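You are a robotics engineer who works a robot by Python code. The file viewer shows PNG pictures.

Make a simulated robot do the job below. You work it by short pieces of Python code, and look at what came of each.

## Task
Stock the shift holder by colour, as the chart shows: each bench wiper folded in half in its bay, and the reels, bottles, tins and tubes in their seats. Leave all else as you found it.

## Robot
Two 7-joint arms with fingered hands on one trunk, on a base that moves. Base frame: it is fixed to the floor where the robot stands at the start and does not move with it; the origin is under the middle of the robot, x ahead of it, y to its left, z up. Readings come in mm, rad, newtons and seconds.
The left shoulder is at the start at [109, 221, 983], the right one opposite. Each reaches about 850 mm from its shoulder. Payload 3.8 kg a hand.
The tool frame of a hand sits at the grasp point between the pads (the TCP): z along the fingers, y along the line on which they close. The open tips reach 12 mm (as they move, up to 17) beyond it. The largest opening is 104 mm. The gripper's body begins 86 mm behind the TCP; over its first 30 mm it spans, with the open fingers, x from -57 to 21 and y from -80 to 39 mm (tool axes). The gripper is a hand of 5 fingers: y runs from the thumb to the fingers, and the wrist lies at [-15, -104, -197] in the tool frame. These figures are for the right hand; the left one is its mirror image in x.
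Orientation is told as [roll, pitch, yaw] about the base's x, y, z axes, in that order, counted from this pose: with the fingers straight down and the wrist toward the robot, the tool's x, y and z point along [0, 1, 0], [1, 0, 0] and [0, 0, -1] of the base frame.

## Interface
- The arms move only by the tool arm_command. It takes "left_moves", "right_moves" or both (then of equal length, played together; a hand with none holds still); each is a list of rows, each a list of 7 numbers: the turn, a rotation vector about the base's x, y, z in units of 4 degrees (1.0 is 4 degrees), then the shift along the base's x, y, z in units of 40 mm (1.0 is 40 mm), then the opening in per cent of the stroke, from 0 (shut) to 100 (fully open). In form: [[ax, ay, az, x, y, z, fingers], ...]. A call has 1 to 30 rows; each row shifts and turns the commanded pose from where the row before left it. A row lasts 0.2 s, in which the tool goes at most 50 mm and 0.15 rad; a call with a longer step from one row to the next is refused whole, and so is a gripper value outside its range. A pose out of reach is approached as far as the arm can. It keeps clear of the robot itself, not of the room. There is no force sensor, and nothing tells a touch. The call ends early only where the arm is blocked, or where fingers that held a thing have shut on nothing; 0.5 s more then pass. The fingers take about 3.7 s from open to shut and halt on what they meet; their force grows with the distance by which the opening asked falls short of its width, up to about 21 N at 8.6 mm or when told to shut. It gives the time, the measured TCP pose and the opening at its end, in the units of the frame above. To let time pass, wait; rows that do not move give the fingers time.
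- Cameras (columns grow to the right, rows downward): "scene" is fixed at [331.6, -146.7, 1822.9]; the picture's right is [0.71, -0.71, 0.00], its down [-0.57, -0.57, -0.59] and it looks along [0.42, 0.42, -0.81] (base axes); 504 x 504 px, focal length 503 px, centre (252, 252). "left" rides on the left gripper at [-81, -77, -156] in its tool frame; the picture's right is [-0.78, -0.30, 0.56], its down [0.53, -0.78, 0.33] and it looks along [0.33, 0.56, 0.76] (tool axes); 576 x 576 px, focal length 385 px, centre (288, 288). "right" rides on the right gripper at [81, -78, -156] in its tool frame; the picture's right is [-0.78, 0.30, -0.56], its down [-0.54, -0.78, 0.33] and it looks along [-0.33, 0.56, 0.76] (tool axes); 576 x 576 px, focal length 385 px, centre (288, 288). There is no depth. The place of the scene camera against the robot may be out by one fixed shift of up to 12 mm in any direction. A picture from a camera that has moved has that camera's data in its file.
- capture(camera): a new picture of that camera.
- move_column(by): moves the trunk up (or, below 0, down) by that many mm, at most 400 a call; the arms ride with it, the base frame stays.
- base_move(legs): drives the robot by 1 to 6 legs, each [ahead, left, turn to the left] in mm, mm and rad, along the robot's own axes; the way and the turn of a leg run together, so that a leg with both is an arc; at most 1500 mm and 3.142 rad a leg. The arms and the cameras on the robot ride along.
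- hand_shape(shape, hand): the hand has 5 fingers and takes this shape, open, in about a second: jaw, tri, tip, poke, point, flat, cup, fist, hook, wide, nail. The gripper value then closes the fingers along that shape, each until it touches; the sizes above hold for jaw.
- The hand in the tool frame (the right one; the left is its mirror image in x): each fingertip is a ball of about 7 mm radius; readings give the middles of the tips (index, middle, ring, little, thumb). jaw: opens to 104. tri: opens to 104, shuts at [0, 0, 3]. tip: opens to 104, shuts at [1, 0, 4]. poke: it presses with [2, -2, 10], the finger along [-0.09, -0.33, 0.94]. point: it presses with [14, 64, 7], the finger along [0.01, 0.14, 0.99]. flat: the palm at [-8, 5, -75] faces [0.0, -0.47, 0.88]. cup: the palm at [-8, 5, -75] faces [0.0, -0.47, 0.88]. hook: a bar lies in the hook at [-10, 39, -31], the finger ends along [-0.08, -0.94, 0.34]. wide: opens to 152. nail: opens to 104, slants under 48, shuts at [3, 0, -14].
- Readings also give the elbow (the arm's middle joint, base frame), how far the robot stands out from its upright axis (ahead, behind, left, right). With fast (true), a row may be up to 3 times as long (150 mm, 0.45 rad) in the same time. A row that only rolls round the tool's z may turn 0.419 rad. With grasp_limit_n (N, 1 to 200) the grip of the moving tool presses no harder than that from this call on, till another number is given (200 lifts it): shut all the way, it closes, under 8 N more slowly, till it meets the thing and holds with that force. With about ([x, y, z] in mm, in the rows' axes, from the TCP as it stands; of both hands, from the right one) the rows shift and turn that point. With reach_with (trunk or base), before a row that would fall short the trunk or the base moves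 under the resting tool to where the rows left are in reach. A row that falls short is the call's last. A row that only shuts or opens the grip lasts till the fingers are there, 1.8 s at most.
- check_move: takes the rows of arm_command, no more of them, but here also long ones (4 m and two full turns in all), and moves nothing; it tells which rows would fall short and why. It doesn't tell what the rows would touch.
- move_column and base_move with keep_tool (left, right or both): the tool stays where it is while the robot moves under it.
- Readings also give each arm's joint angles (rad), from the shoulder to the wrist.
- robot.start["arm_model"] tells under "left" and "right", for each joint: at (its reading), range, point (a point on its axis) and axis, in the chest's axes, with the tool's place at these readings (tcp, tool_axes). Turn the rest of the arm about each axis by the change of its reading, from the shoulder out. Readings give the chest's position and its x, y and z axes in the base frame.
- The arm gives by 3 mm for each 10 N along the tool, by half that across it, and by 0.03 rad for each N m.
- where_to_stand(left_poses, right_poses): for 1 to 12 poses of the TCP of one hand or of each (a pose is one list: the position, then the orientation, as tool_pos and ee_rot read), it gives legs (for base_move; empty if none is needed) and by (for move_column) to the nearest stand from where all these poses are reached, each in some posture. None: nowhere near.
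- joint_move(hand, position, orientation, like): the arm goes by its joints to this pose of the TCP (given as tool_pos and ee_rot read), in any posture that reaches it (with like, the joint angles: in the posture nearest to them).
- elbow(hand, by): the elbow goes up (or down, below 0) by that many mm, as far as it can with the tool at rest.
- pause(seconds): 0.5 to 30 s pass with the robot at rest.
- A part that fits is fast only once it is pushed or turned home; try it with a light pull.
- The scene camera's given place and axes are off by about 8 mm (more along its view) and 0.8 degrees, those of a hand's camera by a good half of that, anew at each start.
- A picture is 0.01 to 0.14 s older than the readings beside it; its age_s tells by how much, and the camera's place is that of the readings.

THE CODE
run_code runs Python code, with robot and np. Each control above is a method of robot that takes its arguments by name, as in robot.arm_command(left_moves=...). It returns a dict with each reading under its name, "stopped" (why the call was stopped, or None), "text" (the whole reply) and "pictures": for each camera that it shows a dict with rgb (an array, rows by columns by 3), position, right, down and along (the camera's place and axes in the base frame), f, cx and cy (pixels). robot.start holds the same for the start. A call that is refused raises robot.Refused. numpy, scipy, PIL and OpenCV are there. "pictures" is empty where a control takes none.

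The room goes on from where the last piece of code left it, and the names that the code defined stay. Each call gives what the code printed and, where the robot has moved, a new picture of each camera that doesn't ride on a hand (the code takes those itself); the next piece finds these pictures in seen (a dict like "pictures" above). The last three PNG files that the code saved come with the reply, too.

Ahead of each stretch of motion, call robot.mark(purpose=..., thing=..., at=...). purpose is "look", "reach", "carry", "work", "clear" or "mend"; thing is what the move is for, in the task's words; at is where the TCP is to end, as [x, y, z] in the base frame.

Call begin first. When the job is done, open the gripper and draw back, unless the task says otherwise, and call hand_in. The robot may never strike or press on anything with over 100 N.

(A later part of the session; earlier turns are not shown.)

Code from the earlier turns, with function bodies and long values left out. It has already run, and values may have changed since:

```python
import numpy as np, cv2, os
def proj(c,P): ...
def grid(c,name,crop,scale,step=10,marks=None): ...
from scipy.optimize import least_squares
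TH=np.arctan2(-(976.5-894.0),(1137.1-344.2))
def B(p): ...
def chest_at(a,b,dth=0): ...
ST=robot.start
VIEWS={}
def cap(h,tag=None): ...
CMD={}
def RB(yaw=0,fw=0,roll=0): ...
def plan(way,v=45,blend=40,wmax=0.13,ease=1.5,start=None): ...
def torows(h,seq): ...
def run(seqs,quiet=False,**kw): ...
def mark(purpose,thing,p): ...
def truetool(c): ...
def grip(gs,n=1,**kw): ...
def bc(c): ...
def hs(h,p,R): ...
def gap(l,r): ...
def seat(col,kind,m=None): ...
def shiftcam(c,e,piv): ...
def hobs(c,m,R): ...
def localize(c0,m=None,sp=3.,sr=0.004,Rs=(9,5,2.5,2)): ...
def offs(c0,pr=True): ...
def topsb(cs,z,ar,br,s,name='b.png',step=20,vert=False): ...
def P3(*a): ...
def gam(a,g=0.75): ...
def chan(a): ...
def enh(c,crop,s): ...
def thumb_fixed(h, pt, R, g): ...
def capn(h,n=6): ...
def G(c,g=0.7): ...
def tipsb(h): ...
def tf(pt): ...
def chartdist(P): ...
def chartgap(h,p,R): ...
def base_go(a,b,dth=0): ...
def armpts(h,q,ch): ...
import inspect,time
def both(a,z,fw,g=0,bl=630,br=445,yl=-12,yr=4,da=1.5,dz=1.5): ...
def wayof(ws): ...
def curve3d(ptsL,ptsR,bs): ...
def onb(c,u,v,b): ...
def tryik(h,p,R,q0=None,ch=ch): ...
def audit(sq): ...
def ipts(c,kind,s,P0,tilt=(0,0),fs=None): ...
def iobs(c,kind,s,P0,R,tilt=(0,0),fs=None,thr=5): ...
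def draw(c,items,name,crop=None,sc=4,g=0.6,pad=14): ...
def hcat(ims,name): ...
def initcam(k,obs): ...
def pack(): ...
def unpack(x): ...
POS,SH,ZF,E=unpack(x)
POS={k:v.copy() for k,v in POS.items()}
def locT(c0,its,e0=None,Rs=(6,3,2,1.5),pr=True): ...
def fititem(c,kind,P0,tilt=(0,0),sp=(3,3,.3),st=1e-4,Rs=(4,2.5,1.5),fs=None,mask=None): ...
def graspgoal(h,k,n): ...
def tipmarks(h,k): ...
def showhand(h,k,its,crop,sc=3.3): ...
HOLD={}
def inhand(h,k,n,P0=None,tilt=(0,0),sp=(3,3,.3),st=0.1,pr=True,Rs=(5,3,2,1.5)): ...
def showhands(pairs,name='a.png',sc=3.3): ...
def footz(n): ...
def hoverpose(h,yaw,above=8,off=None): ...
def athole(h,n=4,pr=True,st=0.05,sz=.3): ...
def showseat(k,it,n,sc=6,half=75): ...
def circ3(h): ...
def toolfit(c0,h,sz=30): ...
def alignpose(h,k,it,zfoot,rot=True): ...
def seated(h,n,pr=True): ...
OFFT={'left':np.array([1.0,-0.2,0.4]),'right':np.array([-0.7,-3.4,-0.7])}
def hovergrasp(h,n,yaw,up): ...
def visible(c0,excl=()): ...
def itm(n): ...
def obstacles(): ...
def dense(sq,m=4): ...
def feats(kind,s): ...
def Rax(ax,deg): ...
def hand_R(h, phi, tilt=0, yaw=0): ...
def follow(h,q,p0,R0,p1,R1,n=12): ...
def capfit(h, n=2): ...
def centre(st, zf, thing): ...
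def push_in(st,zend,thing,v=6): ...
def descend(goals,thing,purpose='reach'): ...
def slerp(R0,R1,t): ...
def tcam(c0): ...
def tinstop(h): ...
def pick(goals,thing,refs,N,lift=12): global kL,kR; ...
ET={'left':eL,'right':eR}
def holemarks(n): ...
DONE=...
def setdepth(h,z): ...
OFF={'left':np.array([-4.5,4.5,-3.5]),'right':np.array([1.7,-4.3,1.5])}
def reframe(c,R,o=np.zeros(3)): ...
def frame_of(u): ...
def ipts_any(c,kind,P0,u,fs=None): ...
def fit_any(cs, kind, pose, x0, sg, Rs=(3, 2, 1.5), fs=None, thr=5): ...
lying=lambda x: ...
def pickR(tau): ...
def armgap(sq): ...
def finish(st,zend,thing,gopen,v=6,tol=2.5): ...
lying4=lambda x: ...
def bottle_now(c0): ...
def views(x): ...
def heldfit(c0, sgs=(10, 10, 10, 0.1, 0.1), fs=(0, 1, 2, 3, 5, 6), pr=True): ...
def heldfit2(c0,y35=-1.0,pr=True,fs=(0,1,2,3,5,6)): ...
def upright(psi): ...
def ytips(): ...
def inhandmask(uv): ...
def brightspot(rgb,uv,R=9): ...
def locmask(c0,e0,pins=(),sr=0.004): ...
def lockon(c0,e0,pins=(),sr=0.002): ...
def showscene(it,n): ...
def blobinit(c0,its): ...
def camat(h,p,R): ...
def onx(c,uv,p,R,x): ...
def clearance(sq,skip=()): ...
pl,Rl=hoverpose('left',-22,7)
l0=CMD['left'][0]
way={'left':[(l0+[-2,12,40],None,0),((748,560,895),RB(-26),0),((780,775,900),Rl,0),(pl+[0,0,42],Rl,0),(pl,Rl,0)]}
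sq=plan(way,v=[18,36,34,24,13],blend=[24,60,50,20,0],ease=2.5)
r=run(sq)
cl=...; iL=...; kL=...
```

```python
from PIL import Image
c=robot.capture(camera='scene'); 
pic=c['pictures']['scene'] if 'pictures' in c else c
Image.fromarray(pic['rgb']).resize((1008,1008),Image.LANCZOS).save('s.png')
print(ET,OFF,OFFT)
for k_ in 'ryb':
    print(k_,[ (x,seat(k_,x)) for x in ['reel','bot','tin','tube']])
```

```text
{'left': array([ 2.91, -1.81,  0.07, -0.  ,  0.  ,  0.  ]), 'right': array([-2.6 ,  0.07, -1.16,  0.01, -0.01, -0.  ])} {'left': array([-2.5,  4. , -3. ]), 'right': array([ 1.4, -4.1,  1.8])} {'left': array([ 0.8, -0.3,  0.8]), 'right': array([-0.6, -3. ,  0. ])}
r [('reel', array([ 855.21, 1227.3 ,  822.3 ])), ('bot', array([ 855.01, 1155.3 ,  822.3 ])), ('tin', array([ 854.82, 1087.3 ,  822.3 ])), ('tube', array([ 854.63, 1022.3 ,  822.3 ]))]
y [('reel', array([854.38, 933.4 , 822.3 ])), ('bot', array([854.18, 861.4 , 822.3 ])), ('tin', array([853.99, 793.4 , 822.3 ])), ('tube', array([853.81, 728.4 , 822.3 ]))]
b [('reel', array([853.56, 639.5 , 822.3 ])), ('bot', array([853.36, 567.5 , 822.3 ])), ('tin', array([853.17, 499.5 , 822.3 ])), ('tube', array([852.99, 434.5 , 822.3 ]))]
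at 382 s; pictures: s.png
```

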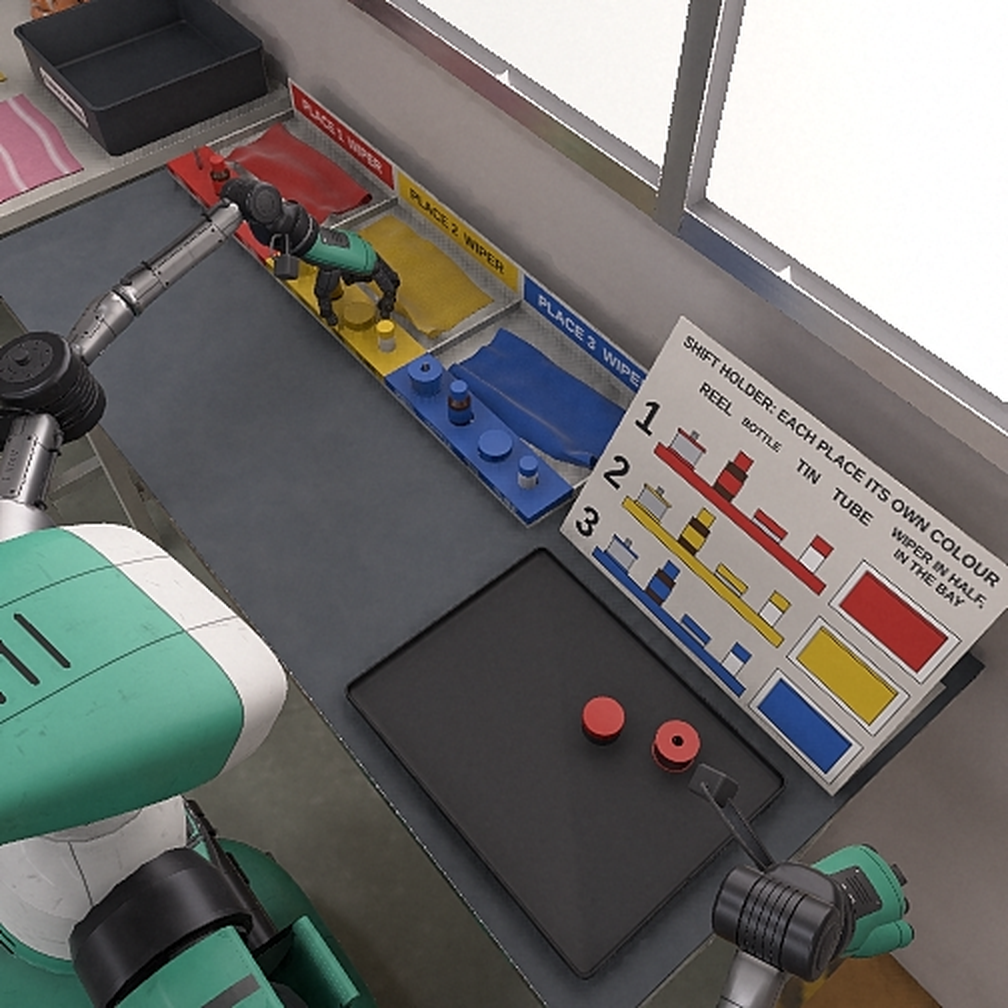

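```python
x,y,t=ST['robot x, y, heading']; bb=B([x,y,0]); chn=chest_at(bb[0],bb[1],t-TH)
for yaw in (-10,-20,-25,-30,-35,-42,-50):
    p,R=hovergrasp('left','rreel',yaw,0)
    q,e,el,m=tryik('left',p,R,None,chn); q2,e2,el2,m2=tryik('left',p+[0,0,48],R,q,chn)
    print(yaw,p,e,m,e2,m2,el,'chart',chartgap('left',p,R),chartgap('left',p+[0,0,48],R),'gap',gap((p,R,52),CMD['right'])[0]); clearance({'left':[(p,R,52),(p+[0,0,15],R,60)]},skip=['rreel'])
for yaw in (-15,0,10,20):
    p,R=hovergrasp('right','rtin',yaw,0); q,e,el,m=tryik('right',p,R,None,chn); print('R',yaw,p,e,m,el,chartgap('right',p,R))
```

```text
-10 [749.22  81.06 823.85] 0.0 0.17 0.0 0.16 [ 546.  427. 1026.] chart (72.7, 8) (96.3, 8) gap 64.9
clearance {'left': (19.0, 'rtin', 0, 5)}
-20 [749.24  81.11 823.85] 0.0 0.23 0.0 0.22 [ 552.  444. 1021.] chart (73.7, 8) (97.3, 8) gap 71.1
clearance {'left': (13.8, 'rtin', 1, 4)}
-25 [749.25  81.14 823.85] 0.0 0.25 0.0 0.24 [ 555.  451. 1019.] chart (74.4, 8) (98.0, 8) gap 75.6
clearance {'left': (9.2, 'rtin', 1, 4)}
-30 [749.26  81.16 823.85] 0.0 0.27 0.0 0.26 [ 556.  457. 1018.] chart (75.2, 8) (98.8, 8) gap 80.9
clearance {'left': (5.9, 'rtin', 0, 4)}
-35 [749.27  81.18 823.85] 0.0 0.29 0.0 0.28 [ 558.  462. 1016.] chart (76.2, 8) (99.8, 8) gap 86.8
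clearance {'left': (2.0, 'rtin', 0, 4)}
-42 [749.3   81.21 823.85] 0.0 0.31 0.0 0.3 [ 559.  468. 1016.] chart (77.9, 8) (101.5, 8) gap 96.1
clearance {'left': (-3.0, 'rtin', 0, 4)}
-50 [749.33  81.24 823.85] 0.0 0.33 0.0 0.31 [ 560.  472. 1015.] chart (80.0, 8) (103.6, 8) gap 107.5
clearance {'left': (-7.1, 'rtin', 0, 4)}
R -15 [710.94 151.4  826.65] 0.0 0.37 [ 463. -133. 1025.] (108.1, 8)
R 0 [710.93 151.32 826.65] 0.0 0.35 [ 443. -150. 1020.] (107.4, 8)
R 10 [710.93 151.27 826.65] 0.0 0.35 [ 432. -158. 1017.] (107.7, 8)
R 20 [710.95 151.22 826.65] 0.0 0.38 [ 423. -164. 1014.] (108.7, 8)
at 382 s; pictures: none, as the robot has not moved
```

```python
p,R=hovergrasp('left','rreel',-22,48); p0=CMD['left'][0]
way={'left':[(p0+[0,0,45],None,54),(p0+[-25,0,85],None,56),([750,560,925],R,60),(p+[0,40,25],R,62),(p,R,62)]}
sq=plan(way,v=[20,30,46,46,28],blend=[15,30,80,30,30]); audit(sq); armgap(sq); clearance(dense(sq),skip=['ytin'])
for s in sq['left']: print(s[0].round(),end=' ')
```

```text
min hand gap 34.8 21 min chart gap 97.5 21
22 rows: ['every row is in reach']
arm gap (35, 21, (np.int64(0), np.int64(0)))
clearance {'left': (10.0, 'ybot', 0, 7)}
[858. 790. 843.] [858. 790. 861.] [855. 790. 882.] [842. 789. 907.] [823. 763. 922.] [808. 721. 923.] [793. 679. 923.] [778. 637. 924.] [764. 594. 924.] [755. 550. 923.] [751. 506. 921.] [750. 461. 919.] [750. 417. 916.] [750. 372. 913.] [750. 327. 910.] [750. 283. 907.] [749. 238. 904.] [749. 193. 901.] [749. 149. 899.] [749. 112. 890.] [749.  89. 877.] [749.  81. 872.]
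at 382 s; pictures: scene
```

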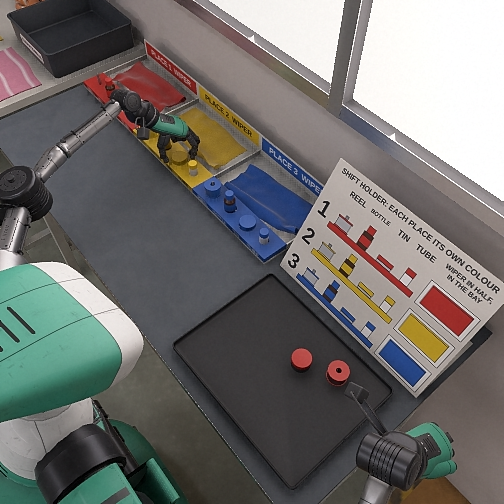

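```python
mark('clear','yellow tin',sq['left'][3][0]); 
mark('reach','red reel',p); r=run(sq); print(r.get('stopped'))
c0=capn('left',3); print(visible(c0)); e0=blobinit(c0,['rreel','rtin']) if False else ET['left']
k,pp,RR,e=locT(c0,['rreel','rtin'],e0,Rs=(10,6,3,2,1.5)); d=graspgoal('left',k,'rreel')
showhands([('left',k,[(n[1:],SH[n[1:]],np.r_[POS[n],ZF],np.zeros(2)) for n in('rreel','rtin')])])
Image.fromarray(c0['rgb'].astype('u1')).save('a.png')
```

```text
NOTE ["left joints allow a turn about the tool's z of: [1.222, -0.524]"]
left at [748.76  81.73 872.  ] err [-0.48  0.6   0.15] rot [-0.04  0.2  -0.19] w 63.8 t 386.6
None
['rreel', 'rtin']
left e [ 3.43 -2.   -0.62] [-0.29 -0.   -0.03] n 177 med 0.22 true [751.08  82.94 870.03] true-told [ 2.32  1.21 -1.97]
rreel [750.39  80.63 803.89] (106, 0.27) move [ -0.95  -2.18 -45.44]
at 387 s; pictures: scene, a.png
```

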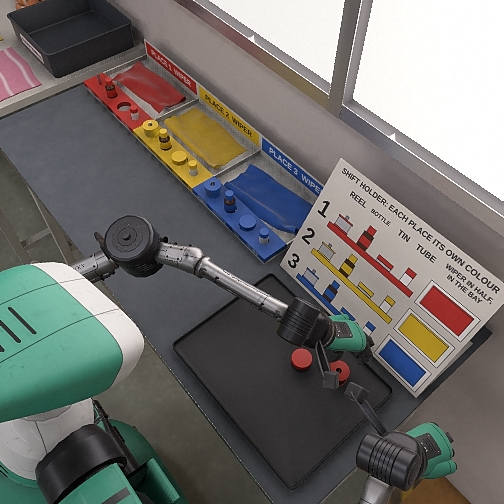

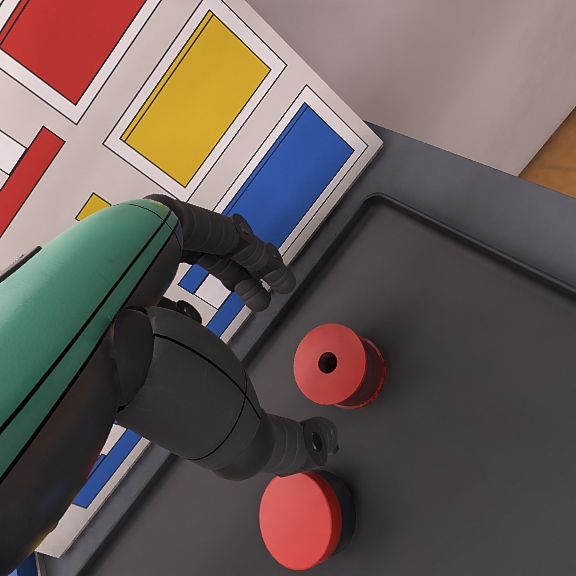

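```python
ET['left']=e
K=pick({'left':('rreel',d)},'red reel',{'left':['rtin']},15); print(K, HOLD)
```

```text
min hand gap 37.7 0 min chart gap 76.0 4
5 rows: ['every row is in reach']
clearance {'left': (14.5, 'rtin', 2, 4)}
NOTE ["left joints allow a turn about the tool's z of: [1.396, -0.524]"]
left at [748.07  79.65 825.8 ] err [-0.22  0.7  -0.61] rot [-0.15  0.25 -0.19] w 54.0 t 388.0
left e [ 3.91 -1.58 -1.25] [-0.28  0.03  0.09] n 154 med 0.36 true [750.84  81.61 823.12] true-told [ 2.77  1.97 -2.68]
rreel [750.37  80.56 803.91] (99, 0.37) move [-0.73 -0.92  1.49]
NOTE ["left joints allow a turn about the tool's z of: [1.396, -0.524]"]
NOTE ["left joints allow a turn about the tool's z of: [1.396, -0.524]"]
rreel foot [749.04  80.97 803.97] tilt deg [ 1.09 -1.18] (96, 0.35) in tool [-0.46 -1.44 19.5 ] [-0.02  0.01 -1.  ] at tips [-0.76 -1.23  2.51]
w 35.7 (array([-0.66,  0.08]), 26.98) [4.3 3.8 3. ]
NOTE ["left joints allow a turn about the tool's z of: [1.222, -0.524]"]
rreel foot [748.73  80.78 816.2 ] tilt deg [ 1.25 -1.28] (93, 0.35) in tool [-0.63 -1.55 19.4 ] [-0.02  0.01 -1.  ] at tips [-0.91 -1.31  2.4 ]
slip [-0.17 -0.11 -0.1 ] w 35.5
None {'left': {'n': 'rreel', 'P': array([-0.63, -1.55, 19.4 ]), 'u': array([-0.02,  0.01, -1.  ])}}
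at 391 s; pictures: scene, a.png
```

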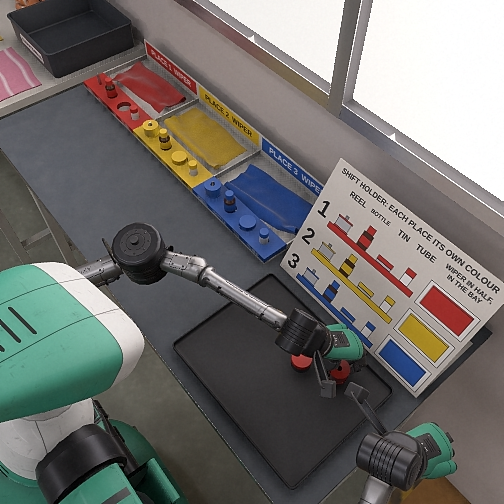

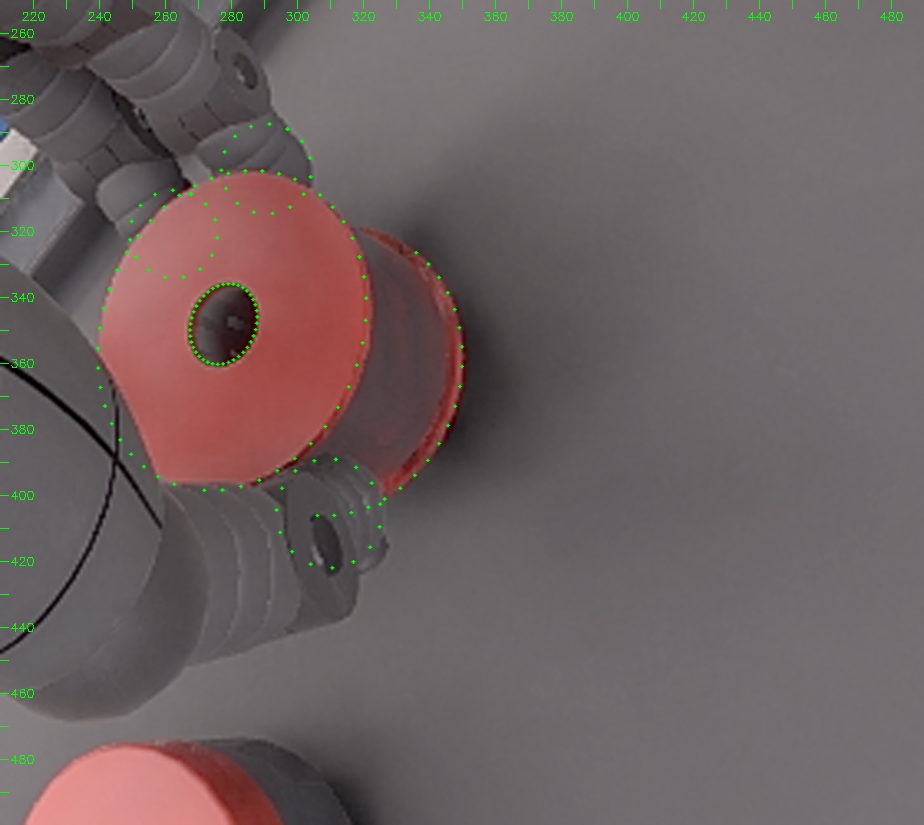

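```python
pl,Rl=hoverpose('left',10); print(pl)
pr_,Rr=hovergrasp('right','rtin',15,48); p0=CMD['left'][0]; q0=CMD['right'][0]
way={'left':[(p0+[0,5,48],None,0),([765,300,900],slerp(CMD['left'][1],Rl,.55),0),([775,530,905],Rl,0)],
     'right':[(q0,None,60),(pr_+[-5,-110,30],slerp(CMD['right'][1],Rr,.6),60),(pr_,Rr,60)]}
sq=plan(way,v=[18,36,36],blend=[20,60,30],ease=2.5); audit(sq); armgap(sq); clearance(dense(sq))
for a_,b_ in zip(sq['left'],sq['right']): print(a_[0].round(),b_[0].round())
```

```text
[ 858.8  1224.45  893.91]
min hand gap 30.1 3 min chart gap 83.6 0
18 rows: ['every row is in reach']
arm gap (30, 3, (np.int64(0), np.int64(0)))
clearance {'left': (15.3, 'rtin', 4, 5), 'right': (31.5, 'rtin', 71, 0)}
[748.  79. 842.] [ 696. -112.  925.]
[748.  80. 852.] [ 696. -112.  925.]
[748.  82. 868.] [ 696. -112.  925.]
[749.  95. 886.] [ 697. -104.  924.]
[752. 129. 889.] [698. -81. 921.]
[754. 163. 891.] [700. -56. 918.]
[757. 197. 894.] [701. -32. 914.]
[760. 231. 896.] [703.  -8. 911.]
[762. 265. 898.] [704.  16. 908.]
[764. 299. 899.] [706.  37. 904.]
[766. 333. 901.] [707.  57. 900.]
[768. 368. 901.] [707.  74. 896.]
[769. 402. 902.] [708.  90. 891.]
[771. 436. 903.] [709. 106. 887.]
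[772. 470. 904.] [710. 123. 882.]
[774. 503. 904.] [710. 138. 878.]
[775. 523. 905.] [711. 148. 876.]
[775. 530. 905.] [711. 151. 875.]
at 391 s; pictures: scene
```

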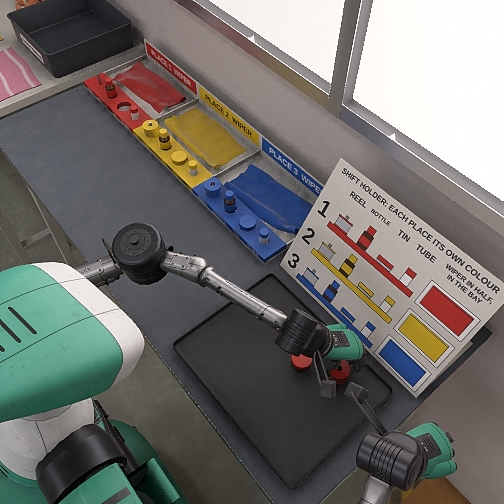

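```python
mark('reach','red tin',pr_); r=run(sq); print(r.get('stopped'))
cl=capn('left',2); toolfit(cl,'left',.5)
c0=capn('right',3)
k,pp,RR,e=locT(c0,['rtin'],ET['right'],Rs=(10,6,3,2,1.5)); d=graspgoal('right',k,'rtin')
showhands([('right',k,[(n[1:],SH[n[1:]],np.r_[POS[n],ZF],np.zeros(2)) for n in('rtin',)])])
Image.fromarray(c0['rgb'].astype('u1')).save('b.png')
```

```text
NOTE ["left joints allow a turn about the tool's z of: [2.443, -2.269]", "right joints allow a turn about the tool's z of: [5.585, -0.349]"]
left at [774.72 530.83 904.7 ] err [-0.28  0.83 -0.3 ] rot [-0.42  0.07 -0.06] w 35.3 t 395.5
right at [711.  151.9 875. ] err [0.06 0.65 0.35] rot [-0.03  0.11  0.28] w 61.2 t 395.5
None
left foot [-0.96 -1.68 19.5 ] u [ -1.57   0.96 -57.27] tips [-1.39 -1.42  3.7 ] (95, 0.32)
right e [ 3.49 -1.07 16.4 ] [ 4.82 11.34 -0.02] n 46 med 0.58 true [715.71 148.16 892.34] true-told [ 4.71 -3.73 17.34]
rtin [710.69 148.42 803.95] (49, 0.61) move [ -4.58  -0.13 -65.73]
at 395 s; pictures: scene, a.png, b.png
```

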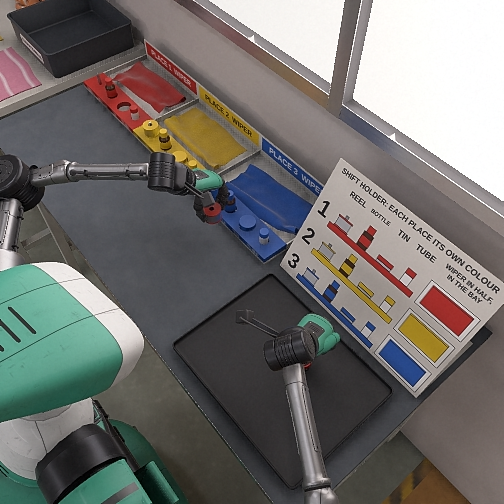

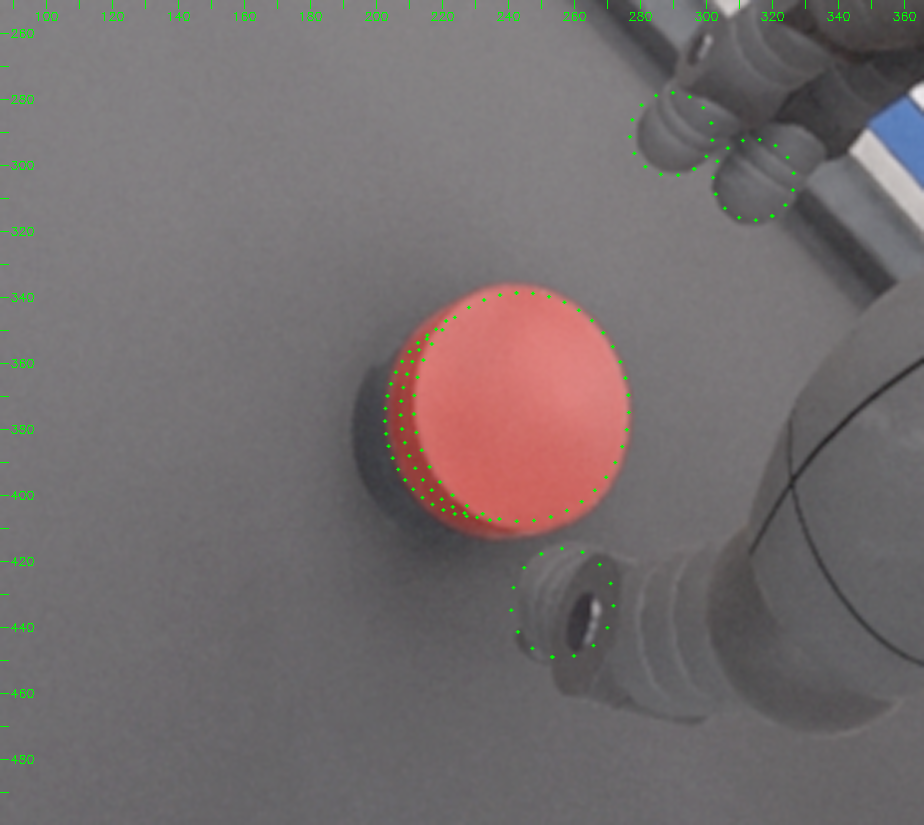

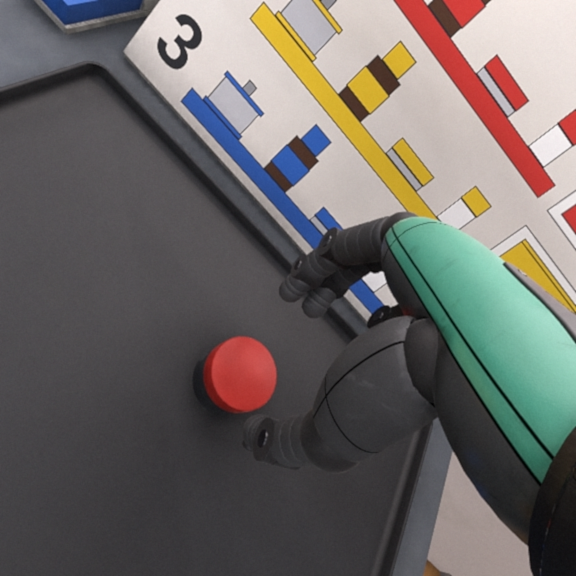

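```python
def locT1(c0,n,e0,Rs=(6,3,2,1.5),freez=False):
    c=bc(c0); piv=B(c0['tp']); e=np.array(e0,float); m=3 if freez else 2
    for Rr in Rs:
        i,ee,nn=iobs(shiftcam(c,e,piv),n[1:],SH[n[1:]],np.r_[POS[n],ZF],Rr)
        def f(x):
            k=shiftcam(c,np.r_[x,e[m:]],piv)
            return ((proj(k,ipts(k,n[1:],SH[n[1:]],np.r_[POS[n],ZF])[0][i])-ee[i])*nn[i]).sum(1)/.5
        s=least_squares(f,e[:m],loss='cauchy',f_scale=max(1,Rr/3)); e=np.r_[s.x,e[m:]]
    k=shiftcam(c,e,piv); p,R=truetool(k); print('e',e,'n',len(s.fun),'med',np.median(abs(s.fun))*.5,'true-told',p-piv)
    return k,p,R,e
print(np.degrees(ET['right'][3:]))
eb=blobinit(c0,['rtin']); print(eb)
e0=ET['right'].copy(); e0[:2]=eb[:2]
for fz in (False,True):
    k,pp,RR,e=locT1(c0,'rtin',e0,freez=fz); d=graspgoal('right',k,'rtin')
k,pp,RR,e=locT1(c0,'rtin',e0); d=graspgoal('right',k,'rtin')
showhands([('right',k,[(n[1:],SH[n[1:]],np.r_[POS[n],ZF],np.zeros(2)) for n in('rtin',)])])
```

```text
[ 0.66 -0.79 -0.02]
rtin [242.75 374.8 ] [239.76 374.58] 4517
[ 1.19 -1.1   0.06 -0.   -0.    0.  ]
e [-0.42 -1.42 -1.16  0.01 -0.01 -0.  ] n 72 med 0.1544745089854558 true-told [ 0.55 -4.    0.21]
rtin [710.62 148.33 803.96] (72, 0.15) move [ -1.28   0.32 -48.55]
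e [-0.31 -1.48 -1.4   0.01 -0.01 -0.  ] n 72 med 0.1112304244365492 true-told [ 0.66 -4.06 -0.03]
rtin [710.63 148.32 803.95] (72, 0.11) move [ -1.39   0.37 -48.33]
e [-0.42 -1.42 -1.16  0.01 -0.01 -0.  ] n 72 med 0.1544745089854558 true-told [ 0.55 -4.    0.21]
rtin [710.62 148.33 803.96] (72, 0.15) move [ -1.28   0.32 -48.55]
at 395 s; pictures: a.png
```

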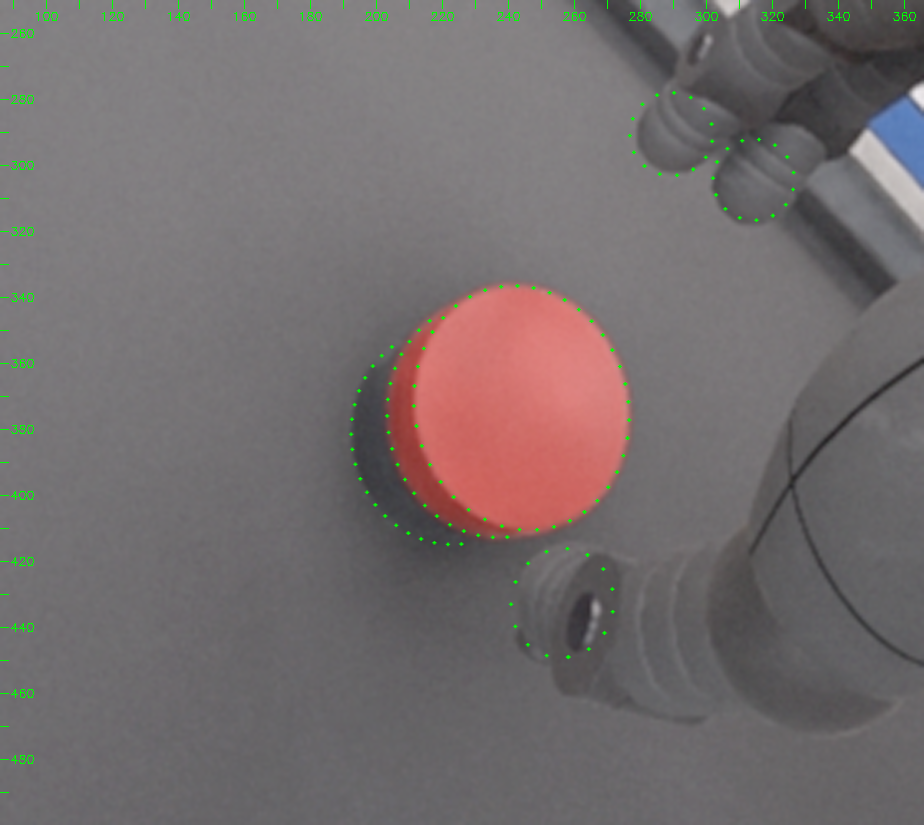

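```python
h='right'; n='rtin'; ET[h]=e
descend({h:(n,d)},'red tin')
c0=capn(h,2); k,pp,RR,e=locT1(c0,n,ET[h],freez=True); dd=graspgoal(h,k,n); ET[h]=e
if np.abs(dd).max()<1.8:
    grip({h:0},1,grasp_limit_n=15,quiet=True); grip({h:0},1,quiet=True)
    c0=capn(h,3); k=shiftcam(bc(c0),ET[h],B(c0['tp'])); it=inhand(h,k,n,st=.03); print('w',ST[h+'_width'],circ3(h),np.array(ST[h+'_fingertips'])[[0,1,4],2])
    mark('carry','red tin',CMD[h][0]+[0,0,12]); run(plan({h:[(CMD[h][0]+[0,0,12],None,0)]},v=6,ease=1),quiet=True)
    c0=capn(h,3); k=shiftcam(bc(c0),ET[h],B(c0['tp'])); p,R=truetool(k); u=R@HOLD[h]['u']; P0=HOLD[h]['P'].copy()
    it=inhand(h,k,n,p+R@P0,u[:2]/u[2],st=.03,sp=(3,3,.5)); print('slip',HOLD[h]['P']-P0,'w',ST[h+'_width']); toolfit(c0,h); showhands([(h,k,[it])])
else: print('NOT CLOSED')
```

```text
min hand gap 215.4 0 min chart gap 109.0 4
5 rows: ['every row is in reach']
clearance {'right': (260.7, 'btube', 0, 3)}
NOTE ["right joints allow a turn about the tool's z of: [5.585, -0.524]"]
right at [709.97 152.09 825.4 ] err [ 0.31  0.53 -0.7 ] rot [0.08 0.14 0.16] w 51.1 t 396.9
e [ 0.38 -0.75 -1.3   0.01 -0.01 -0.  ] n 67 med 0.205697773812333 true-told [ 1.39 -3.47 -0.1 ]
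rtin [710.63 148.32 803.95] (67, 0.2) move [-1.09 -0.41  1.35]
NOTE ["right joints allow a turn about the tool's z of: [5.585, -0.524]"]
NOTE ["right joints allow a turn about the tool's z of: [5.585, -0.524]"]
rtin foot [713.07 148.64 803.95] tilt deg [-0.12  0.3 ] (64, 0.16) in tool [-0.48  1.19 21.53] [ 0.01  0.02 -1.  ] at tips [-0.26  1.54  2.53]
w 35.9 (array([-0.8 ,  0.65]), 25.57) [3.9 3.6 2.7]
NOTE ["right joints allow a turn about the tool's z of: [5.585, -0.524]"]
rtin foot [712.29 148.62 816.35] tilt deg [-0.32  0.04] (56, 0.18) in tool [-0.38  1.29 21.52] [ 0.01  0.01 -1.  ] at tips [-0.23  1.56  2.53]
slip [ 0.09  0.1  -0.  ] w 35.9
right foot [-0.41  1.57 21.8 ] u [  0.33   0.58 -57.3 ] tips [-0.31  1.75  3.7 ] (60, 0.18)
at 400 s; pictures: scene, a.png
```

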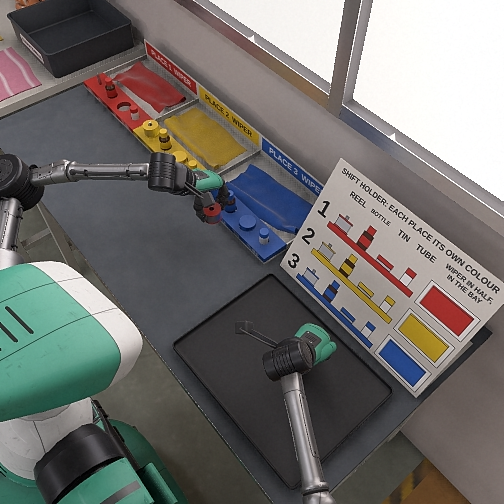

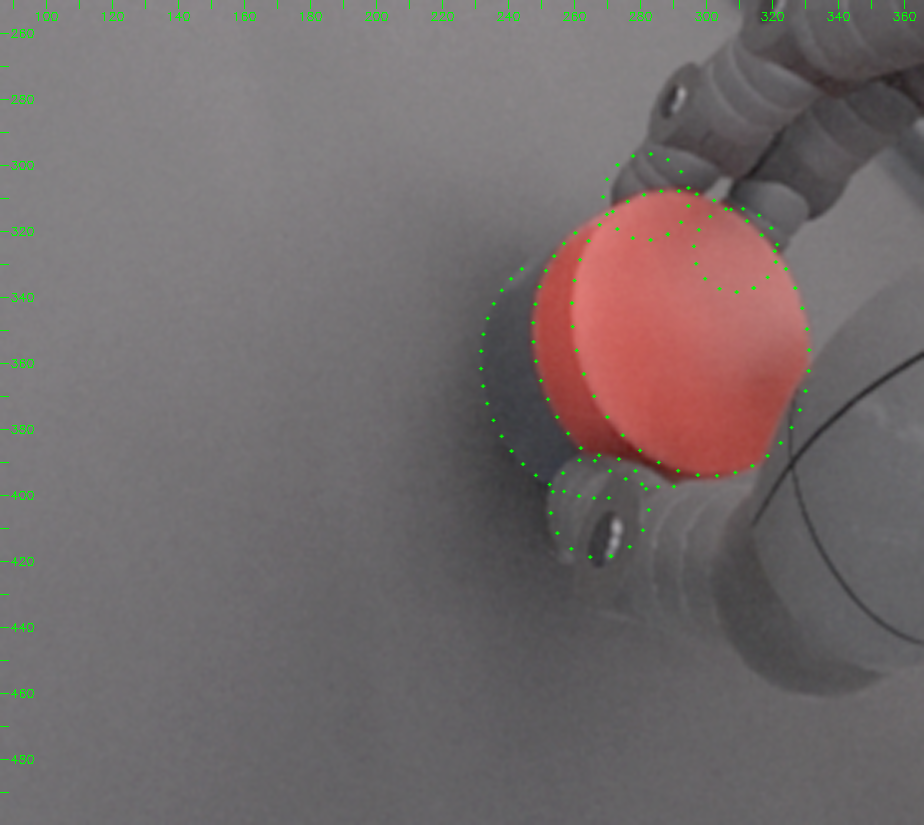

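```python
for bb in (960,1000,1030):
    ch2=chest_at(163,bb,0)
    for h,yaws in (('left',(0,10)),('right',(10,20,30))):
        for yw in yaws:
            p,R=hoverpose(h,yw); q,e,el,m=tryik(h,p,R,None,ch2); q2,e2,el2,m2=tryik(h,p-[0,0,50 if h=='left' else 22],R,q,ch2); print(bb,h,yw,p.round(),e,m,e2,m2,el)
for yw in (0,10,15,20,30,40):
    p,R=hoverpose('right',yw); p=p.copy(); p[2]-=19; print(yw,end=' '); clearance({'right':[(p,R,0)]})
    H=HOLD.pop('right'); clearance({'right':[(p,R,54)]},skip=['rtin']); HOLD['right']=H
for yw in (0,10,20):
    p,R=hoverpose('left',yw); p=p.copy(); p[2]-=49; print(yw,end=' '); H=HOLD.pop('left'); clearance({'left':[(p,R,58)]},skip=['rreel']); HOLD['left']=H
print(obstacles())
```

```text
960 left 0 [ 859. 1224.  894.] 0.0 0.8 0.0 0.89 [ 468. 1396. 1024.]
960 left 10 [ 859. 1224.  894.] 0.0 0.73 0.0 0.82 [ 472. 1390. 1029.]
960 right 10 [ 852. 1091.  850.] 0.0 0.33 0.0 0.33 [ 557.  789. 1032.]
960 right 20 [ 852. 1091.  850.] 0.0 0.38 0.0 0.38 [ 560.  776. 1028.]
960 right 30 [ 852. 1091.  850.] 0.0 0.4 0.0 0.41 [ 561.  767. 1022.]
1000 left 0 [ 859. 1224.  894.] 0.0 0.78 0.0 0.87 [ 482. 1421. 1028.]
1000 left 10 [ 859. 1224.  894.] 0.0 0.7 0.0 0.78 [ 487. 1414. 1033.]
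1000 right 10 [ 852. 1091.  850.] 0.0 0.48 0.0 0.48 [ 561.  786. 1035.]
1000 right 20 [ 852. 1091.  850.] 0.0 0.52 0.0 0.52 [ 562.  774. 1030.]
1000 right 30 [ 852. 1091.  850.] 0.0 0.4 0.0 0.42 [ 562.  766. 1023.]
1030 left 0 [ 859. 1224.  894.] 0.0 0.77 0.0 0.85 [ 493. 1438. 1031.]
1030 left 10 [ 859. 1224.  894.] 0.0 0.68 0.0 0.76 [ 499. 1430. 1036.]
1030 right 10 [ 852. 1091.  850.] 0.0 0.58 0.0 0.58 [ 560.  787. 1036.]
1030 right 20 [ 852. 1091.  850.] 0.0 0.62 0.0 0.62 [ 560.  775. 1031.]
1030 right 30 [ 852. 1091.  850.] 0.0 0.39 0.0 0.41 [ 560.  768. 1023.]
0 clearance {'right': (4.9, 'rtube', 0, 10)}
clearance {'right': (4.9, 'rtube', 0, 9)}
10 clearance {'right': (6.7, 'rtube', 0, 11)}
clearance {'right': (6.7, 'rtube', 0, 10)}
15 clearance {'right': (8.3, 'rtube', 0, 11)}
clearance {'right': (8.3, 'rtube', 0, 10)}
20 clearance {'right': (11.2, 'rtube', 0, 11)}
clearance {'right': (11.2, 'rtube', 0, 10)}
30 clearance {'right': (17.9, 'rtube', 0, 11)}
clearance {'right': (17.9, 'rtube', 0, 10)}
40 clearance {'right': (21.0, 'rbot', 0, 4)}
clearance {'right': (21.1, 'rbot', 0, 3)}
0 clearance {'left': (15.8, 'rpin', 0, 11)}
10 clearance {'left': (15.8, 'rpin', 0, 11)}
20 clearance {'left': (15.8, 'rpin', 0, 11)}
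{'yreel': (array([854.38, 933.4 ]), np.float64(851.6774407653597), np.float64(22.18819064592548)), 'rreel': (array([750.32,  80.71]), np.float64(833.3265710446428), np.float64(22.18819064592548)), 'breel': (array([853.56, 639.5 ]), np.float64(851.6774407653597), np.float64(22.18819064592548)), 'ytin': (array([853.99, 793.4 ]), np.float64(835.9966549044372), np.float64(21.29094786999855)), 'rtin': (array([710.63, 148.32]), np.float64(833.9457851837202), np.float64(21.29094786999855)), 'rtube': (array([ 854.63, 1022.3 ]), np.float64(858.8199249804934), np.float64(11.29258458795728)), 'btube': (array([852.99, 434.5 ]), np.float64(858.8199249804934), np.float64(11.29258458795728)), 'ytube': (array([853.81, 728.4 ]), np.float64(858.8199249804934), np.float64(11.29258458795728)), 'bbot': (array([853.36, 567.5 ]), np.float64(878.9699215275589), np.float64(15.002528712019581)), 'ybot': (array([854.18, 861.4 ]), np.float64(878.9699215275589), np.float64(15.002528712019581)), 'rbot': (array([ 855.01, 1155.3 ]), np.float64(878.9699215275589), np.float64(15.002528712019581)), 'btin': (array([853.17, 499.5 ]), np.float64(835.9966549044372), np.float64(21.29094786999855)), 'bpin': (array([853.56, 639.5 ]), 862.2, 4), 'ypin': (array([854.38, 933.4 ]), 862.2, 4), 'rpin': (array([ 855.21, 1227.3 ]), 862.2, 4)}
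at 400 s; pictures: none, as the robot has not moved
```

```python
pt,Rt=hoverpose('right',25); q0=CMD['right'][0]
sq=plan({'right':[(q0+[3,5,35],None,0),([750,235,897],Rt,0)]},v=[18,30],blend=25,ease=2.5); audit(sq); armgap(sq)
print('drive chart gap',min(chartgap('right',np.array([750,b_,897.]),Rt)[0] for b_ in range(235,600,20)))
clearance({'right':[(np.array([750,b_,897.]),Rt,0) for b_ in range(235,930,10)],'left':[(np.array([775,b_,905.]),CMD['left'][1],0) for b_ in range(530,1225,10)]})
mark('carry','red reel and red tin',[775,1214,905]); r=run(sq)
if not r.get('stopped'):
    r=base_go(163,990); print(r.get('stopped'))
    for h in CMD: toolfit(capn(h,2),h,.5)
```

```text
min hand gap 143.2 7 min chart gap 110.8 7
8 rows: ['every row is in reach']
arm gap (143, 7, (np.int64(0), np.int64(0)))
drive chart gap 110.8
clearance {'right': (31.9, 'bbot', 32, 4), 'left': (27.7, 'rbot', 65, 4)}
NOTE ["right joints allow a turn about the tool's z of: [2.618, -0.349]"]
right at [750.62 235.85 896.4 ] err [ 0.62  0.85 -0.6 ] rot [-0.21  0.05  0.08] w 35.9 t 402.0
base [161.3  994.94] 0.33 {'left': array([ 769.16, 1231.71,  904.7 ]), 'right': array([748.88, 935.73, 896.6 ])} t 406.1
None
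left foot [-0.73 -1.45 19.42] u [ -1.27  -0.03 -57.29] tips [-1.08 -1.46  3.7 ] (98, 0.4)
right foot [-0.34  1.29 21.59] u [ -0.08   0.99 -57.29] tips [-0.36  1.6   3.7 ] (67, 0.19)
at 406 s; pictures: scene
```

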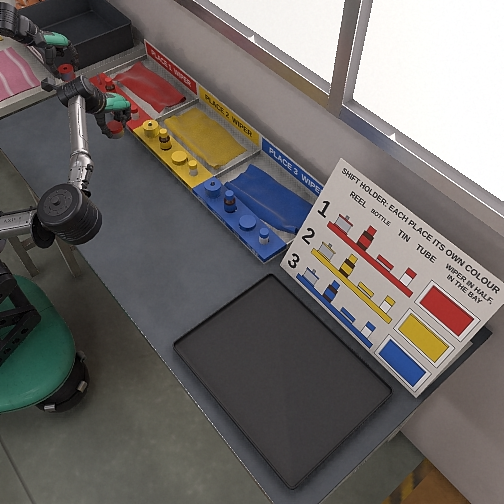

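```python
ims=[]
for h in ('left','right'):
    c0=capn(h,3); k,e,q=localize(c0); p,R=truetool(k); print(h,q,'true-told',p-B(c0['tp']),e); ims.append(c0['rgb'].astype('u1'))
Image.fromarray(np.hstack(ims)).save('a.png')
```

```text
left (109, 0.12) true-told [-2.35  2.85 -1.9 ] [-1.33 -0.06 -0.65 -0.    0.    0.  ]
right (312, 0.16) true-told [-0.07 -3.98  1.38] [-0.81 -1.64 -0.13 -0.   -0.    0.  ]
at 406 s; pictures: a.png
```

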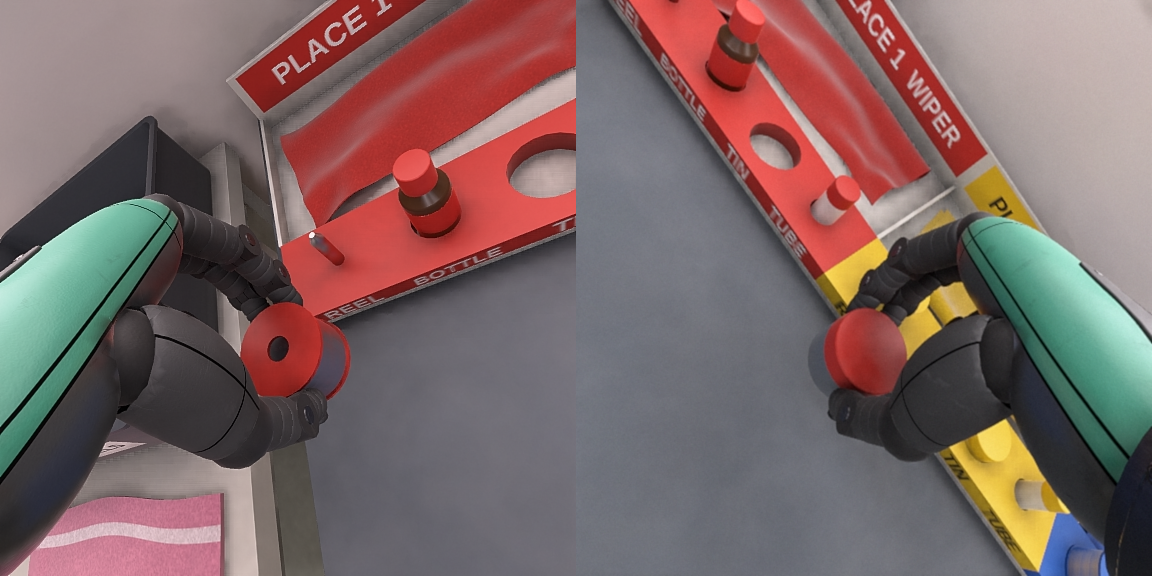

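```python
c0=capn('left',2); kl,e,q=localize(c0)
ks=bc(cap('scene')) if True else None
def ray_(k,u,v):
    d=np.array(k['along'])+np.array(k['right'])*(u-k['cx'])/k['f']+np.array(k['down'])*(v-k['cy'])/k['f']; return np.array(k['position']),d/np.linalg.norm(d)
def tri_(r1,r2):
    A=np.c_[r1[1],-r2[1]]; t=np.linalg.lstsq(A,r2[0]-r1[0],rcond=None)[0]; a=r1[0]+r1[1]*t[0]; b=r2[0]+r2[1]*t[1]; return (a+b)/2,np.linalg.norm(a-b)
P,dd=tri_(ray_(kl,150,117),ray_(ks,131,21)); print('bin far right top',P,dd)
o,dv=ray_(ks,42,56.5); print('bin near right top',o+dv*(P[2]-o[2])/dv[2])
P2,dd=tri_(ray_(kl,224,143),ray_(ks,139,33)); print('table corner',P2,dd)
p,R=hoverpose('left',10); a,r_=hs('left',p-[0,0,49],R); print(np.c_[a.round(),r_])
```

```text
bin far right top [1066.47 1365.75  891.05] 4.9223141783938775
bin near right top [ 748.55 1367.35  891.05]
table corner [1066.45 1332.57  841.  ] 44.61142766985429
[[ 791. 1137. 1005.   22.]
 [ 789. 1163. 1010.   12.]
 [ 787. 1188. 1009.   12.]
 [ 750. 1228. 1040.   50.]
 [ 785. 1233.  994.   42.]
 [ 830. 1240.  954.   36.]
 [ 865. 1246.  930.   33.]
 [ 833. 1225.  895.   16.]
 [ 883. 1233.  880.   16.]]
at 406 s; pictures: none, as the robot has not moved
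```

```python
OFF['left']=np.array([-2.4,3.0,-2.0]); OFF['right']=np.array([0.4,-4.0,1.5])
p,R=hoverpose('left',10,6)
sq=plan({'left':[(p+[-18,1,6],R,0),(p,R,0)]},v=[24,14],blend=10,ease=2); audit(sq); clearance(dense(sq),skip=['rpin'])
mark('carry','red reel',p); r=run(sq); print(r.get('stopped'))
c0,k,it=athole('left',st=.03,sz=.4); showseat(k,it,'rreel',5,110); hcat([showseat(k,it,'rreel',5,110)],'b.png')
```

```text
min hand gap 145.3 0 min chart gap 536.3 0
7 rows: ['every row is in reach']
clearance {'left': (34.8, 'rbot', 27, 0)}
NOTE ["left joints allow a turn about the tool's z of: [1.571, -1.571]"]
left at [ 858.93 1226.07  891.1 ] err [0.23 0.63 0.19] rot [-0.02 -0.21  0.23] w 35.9 t 407.9
None
rreel foot [ 855.14 1228.7   869.26] tilt deg [-0.03  0.11] (95, 0.38) in tool [-0.28 -1.65 19.43] [-0.02  0.01 -1.  ] at tips [-0.56 -1.41  2.43]
left loc (73, 0.18) true-told [-2.56  3.51 -2.4 ] slip [ 0.36 -0.1   0.03] | foot-seat [-0.07  1.41 46.96]
at 408 s; pictures: scene, b.png
```

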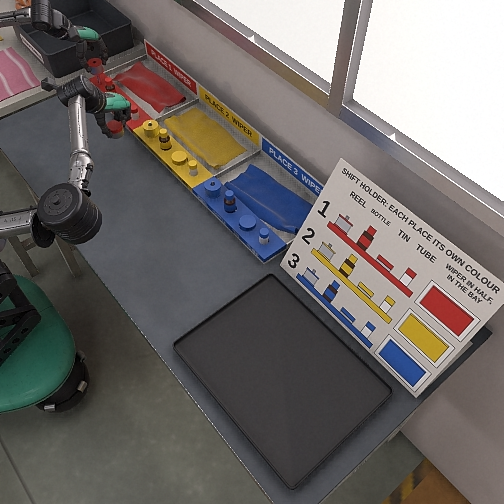

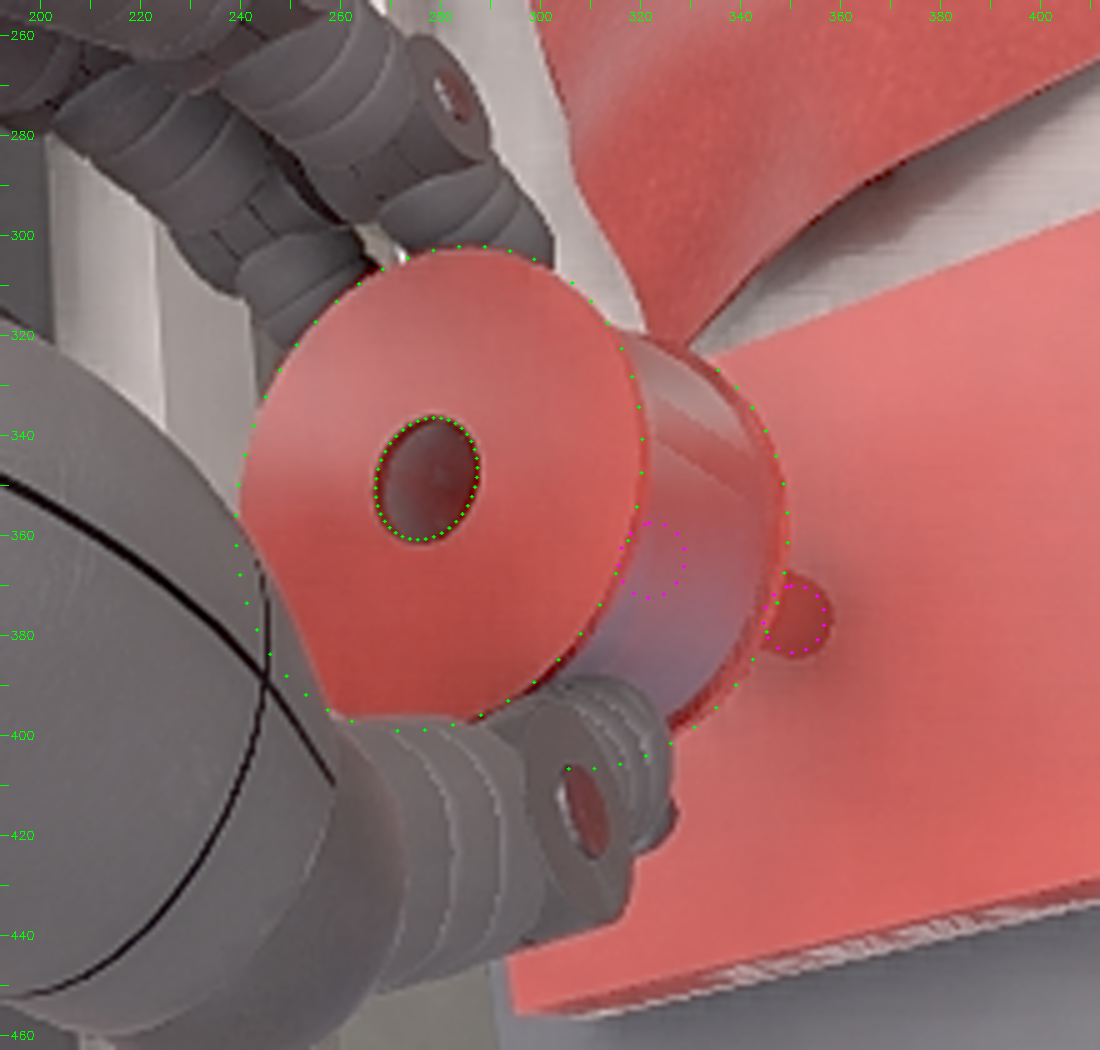

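```python
st=centre({'left':(k,it)},864.5,'red reel')
k,it=st['left']; off=np.linalg.norm((it[2]-seat('r','reel'))[:2]); print('off',off)
if off<1.3:
    push_in(st,{'left':852},'red reel'); dtop,q,c0=capfit('left'); c0,k,it=athole('left',st=.03,sz=.4)
hcat([showseat(k,it,'rreel',4,110)],'b.png')
```

```text
left foot-seat [-0.23  1.19 47.38]
NOTE ["left joints allow a turn about the tool's z of: [1.745, -1.571]"]
rreel foot [ 855.34 1227.44  863.55] tilt deg [-0.12  0.1 ] (94, 0.36) in tool [-0.31 -1.62 19.44] [-0.02  0.01 -1.  ] at tips [-0.57 -1.39  2.45]
left loc (69, 0.17) true-told [-2.52  3.34 -1.89] slip [-0.03  0.03  0.01] | foot-seat [ 0.13  0.15 41.25]
off 0.19785300067213
left foot-seat [-0.03 -0.07 41.67]
NOTE ["left joints allow a turn about the tool's z of: [1.745, -1.571]"]
left at [ 858.88 1225.57  873.5 ] err [-0.07  1.24 -0.25] rot [-0.13 -0.23  0.23] w 35.9 t 410.2
left top moved in tool [0.23 0.2  0.37] (79, 0.32)
rreel foot [ 855.17 1228.22  851.44] tilt deg [-0.07  0.45] (91, 0.32) in tool [-0.38 -1.64 19.44] [-0.01  0.01 -1.  ] at tips [-0.59 -1.39  2.44]
left loc (73, 0.32) true-told [-2.51  3.67 -2.61] slip [-0.07 -0.02 -0.  ] | foot-seat [-0.04  0.93 29.14]
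at 410 s; pictures: scene, b.png
```

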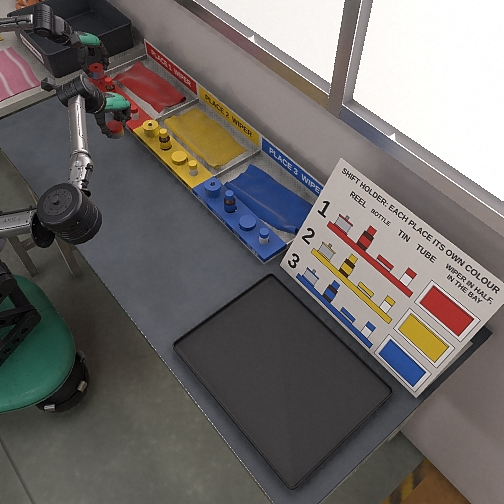

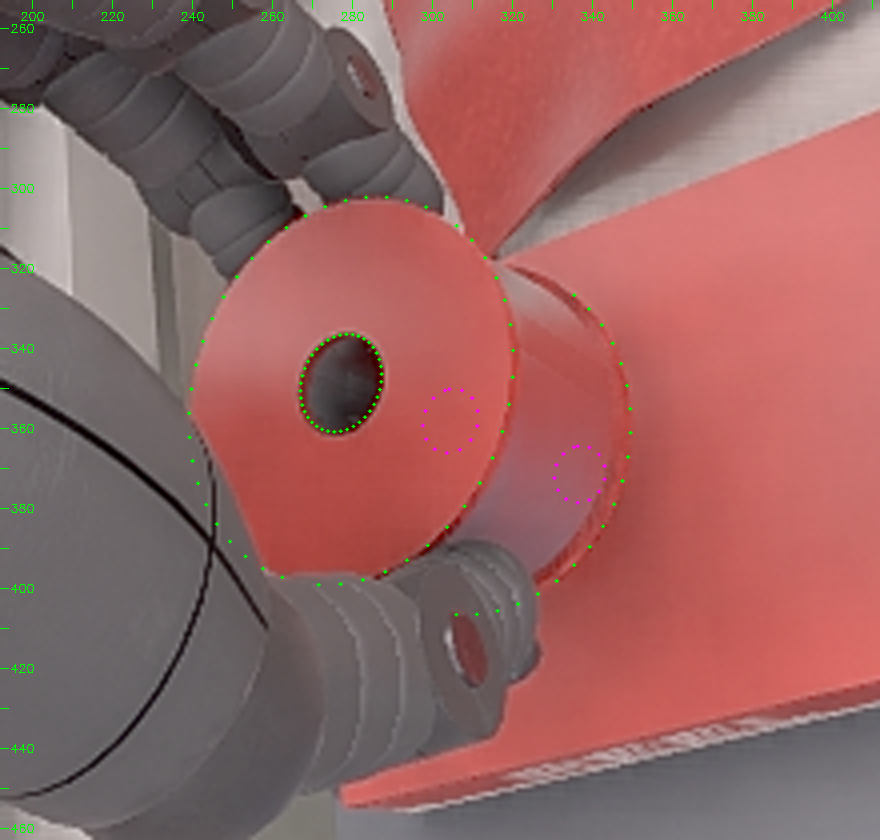

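```python
p=CMD['left'][0]+[0,-0.6,-28.9]
mark('carry','red reel',p); r=run(plan({'left':[(p,None,0)]},v=9,ease=1.5))
dtop,q,c0=capfit('left'); c0,k,it=athole('left',st=.03,sz=.4)
if np.abs(dtop).max()<2.5 and it[2][2]<825:
    mark('clear','red reel',CMD['left'][0]); grip({'left':58},1); HOLD.pop('left'); DONE.add('rreel'); c0,k,it=seated('left','rreel')
hcat([showseat(k,it,'rreel',4,110)],'b.png')
```

```text
NOTE ["left joints allow a turn about the tool's z of: [1.745, -1.745]"]
left at [ 859.23 1224.09  844.6 ] err [ 0.28  0.37 -0.25] rot [-0.13 -0.23  0.23] w 36.3 t 412.1
left top moved in tool [0.01 0.59 0.68] (75, 0.43)
rreel foot [ 855.91 1226.72  822.19] tilt deg [-0.07  0.51] (91, 0.34) in tool [-0.57 -1.39 19.48] [-0.02  0.01 -1.  ] at tips [-0.85 -1.13  2.48]
left loc (71, 0.33) true-told [-2.43  3.87 -2.93] slip [-0.19  0.25  0.04] | foot-seat [ 0.7  -0.58 -0.11]
NOTE ["left joints allow a turn about the tool's z of: [1.745, -1.745]"]
left at [ 858.67 1224.64  843.7 ] err [-0.28  0.91 -1.15] rot [-0.13 -0.23  0.11] w 60.0 t 413.8
rreel foot-seat [ 0.2  -0.84 -0.49] tilt [0.58 0.64] (87, 0.37) (67, 0.21)
at 414 s; pictures: scene, b.png
```

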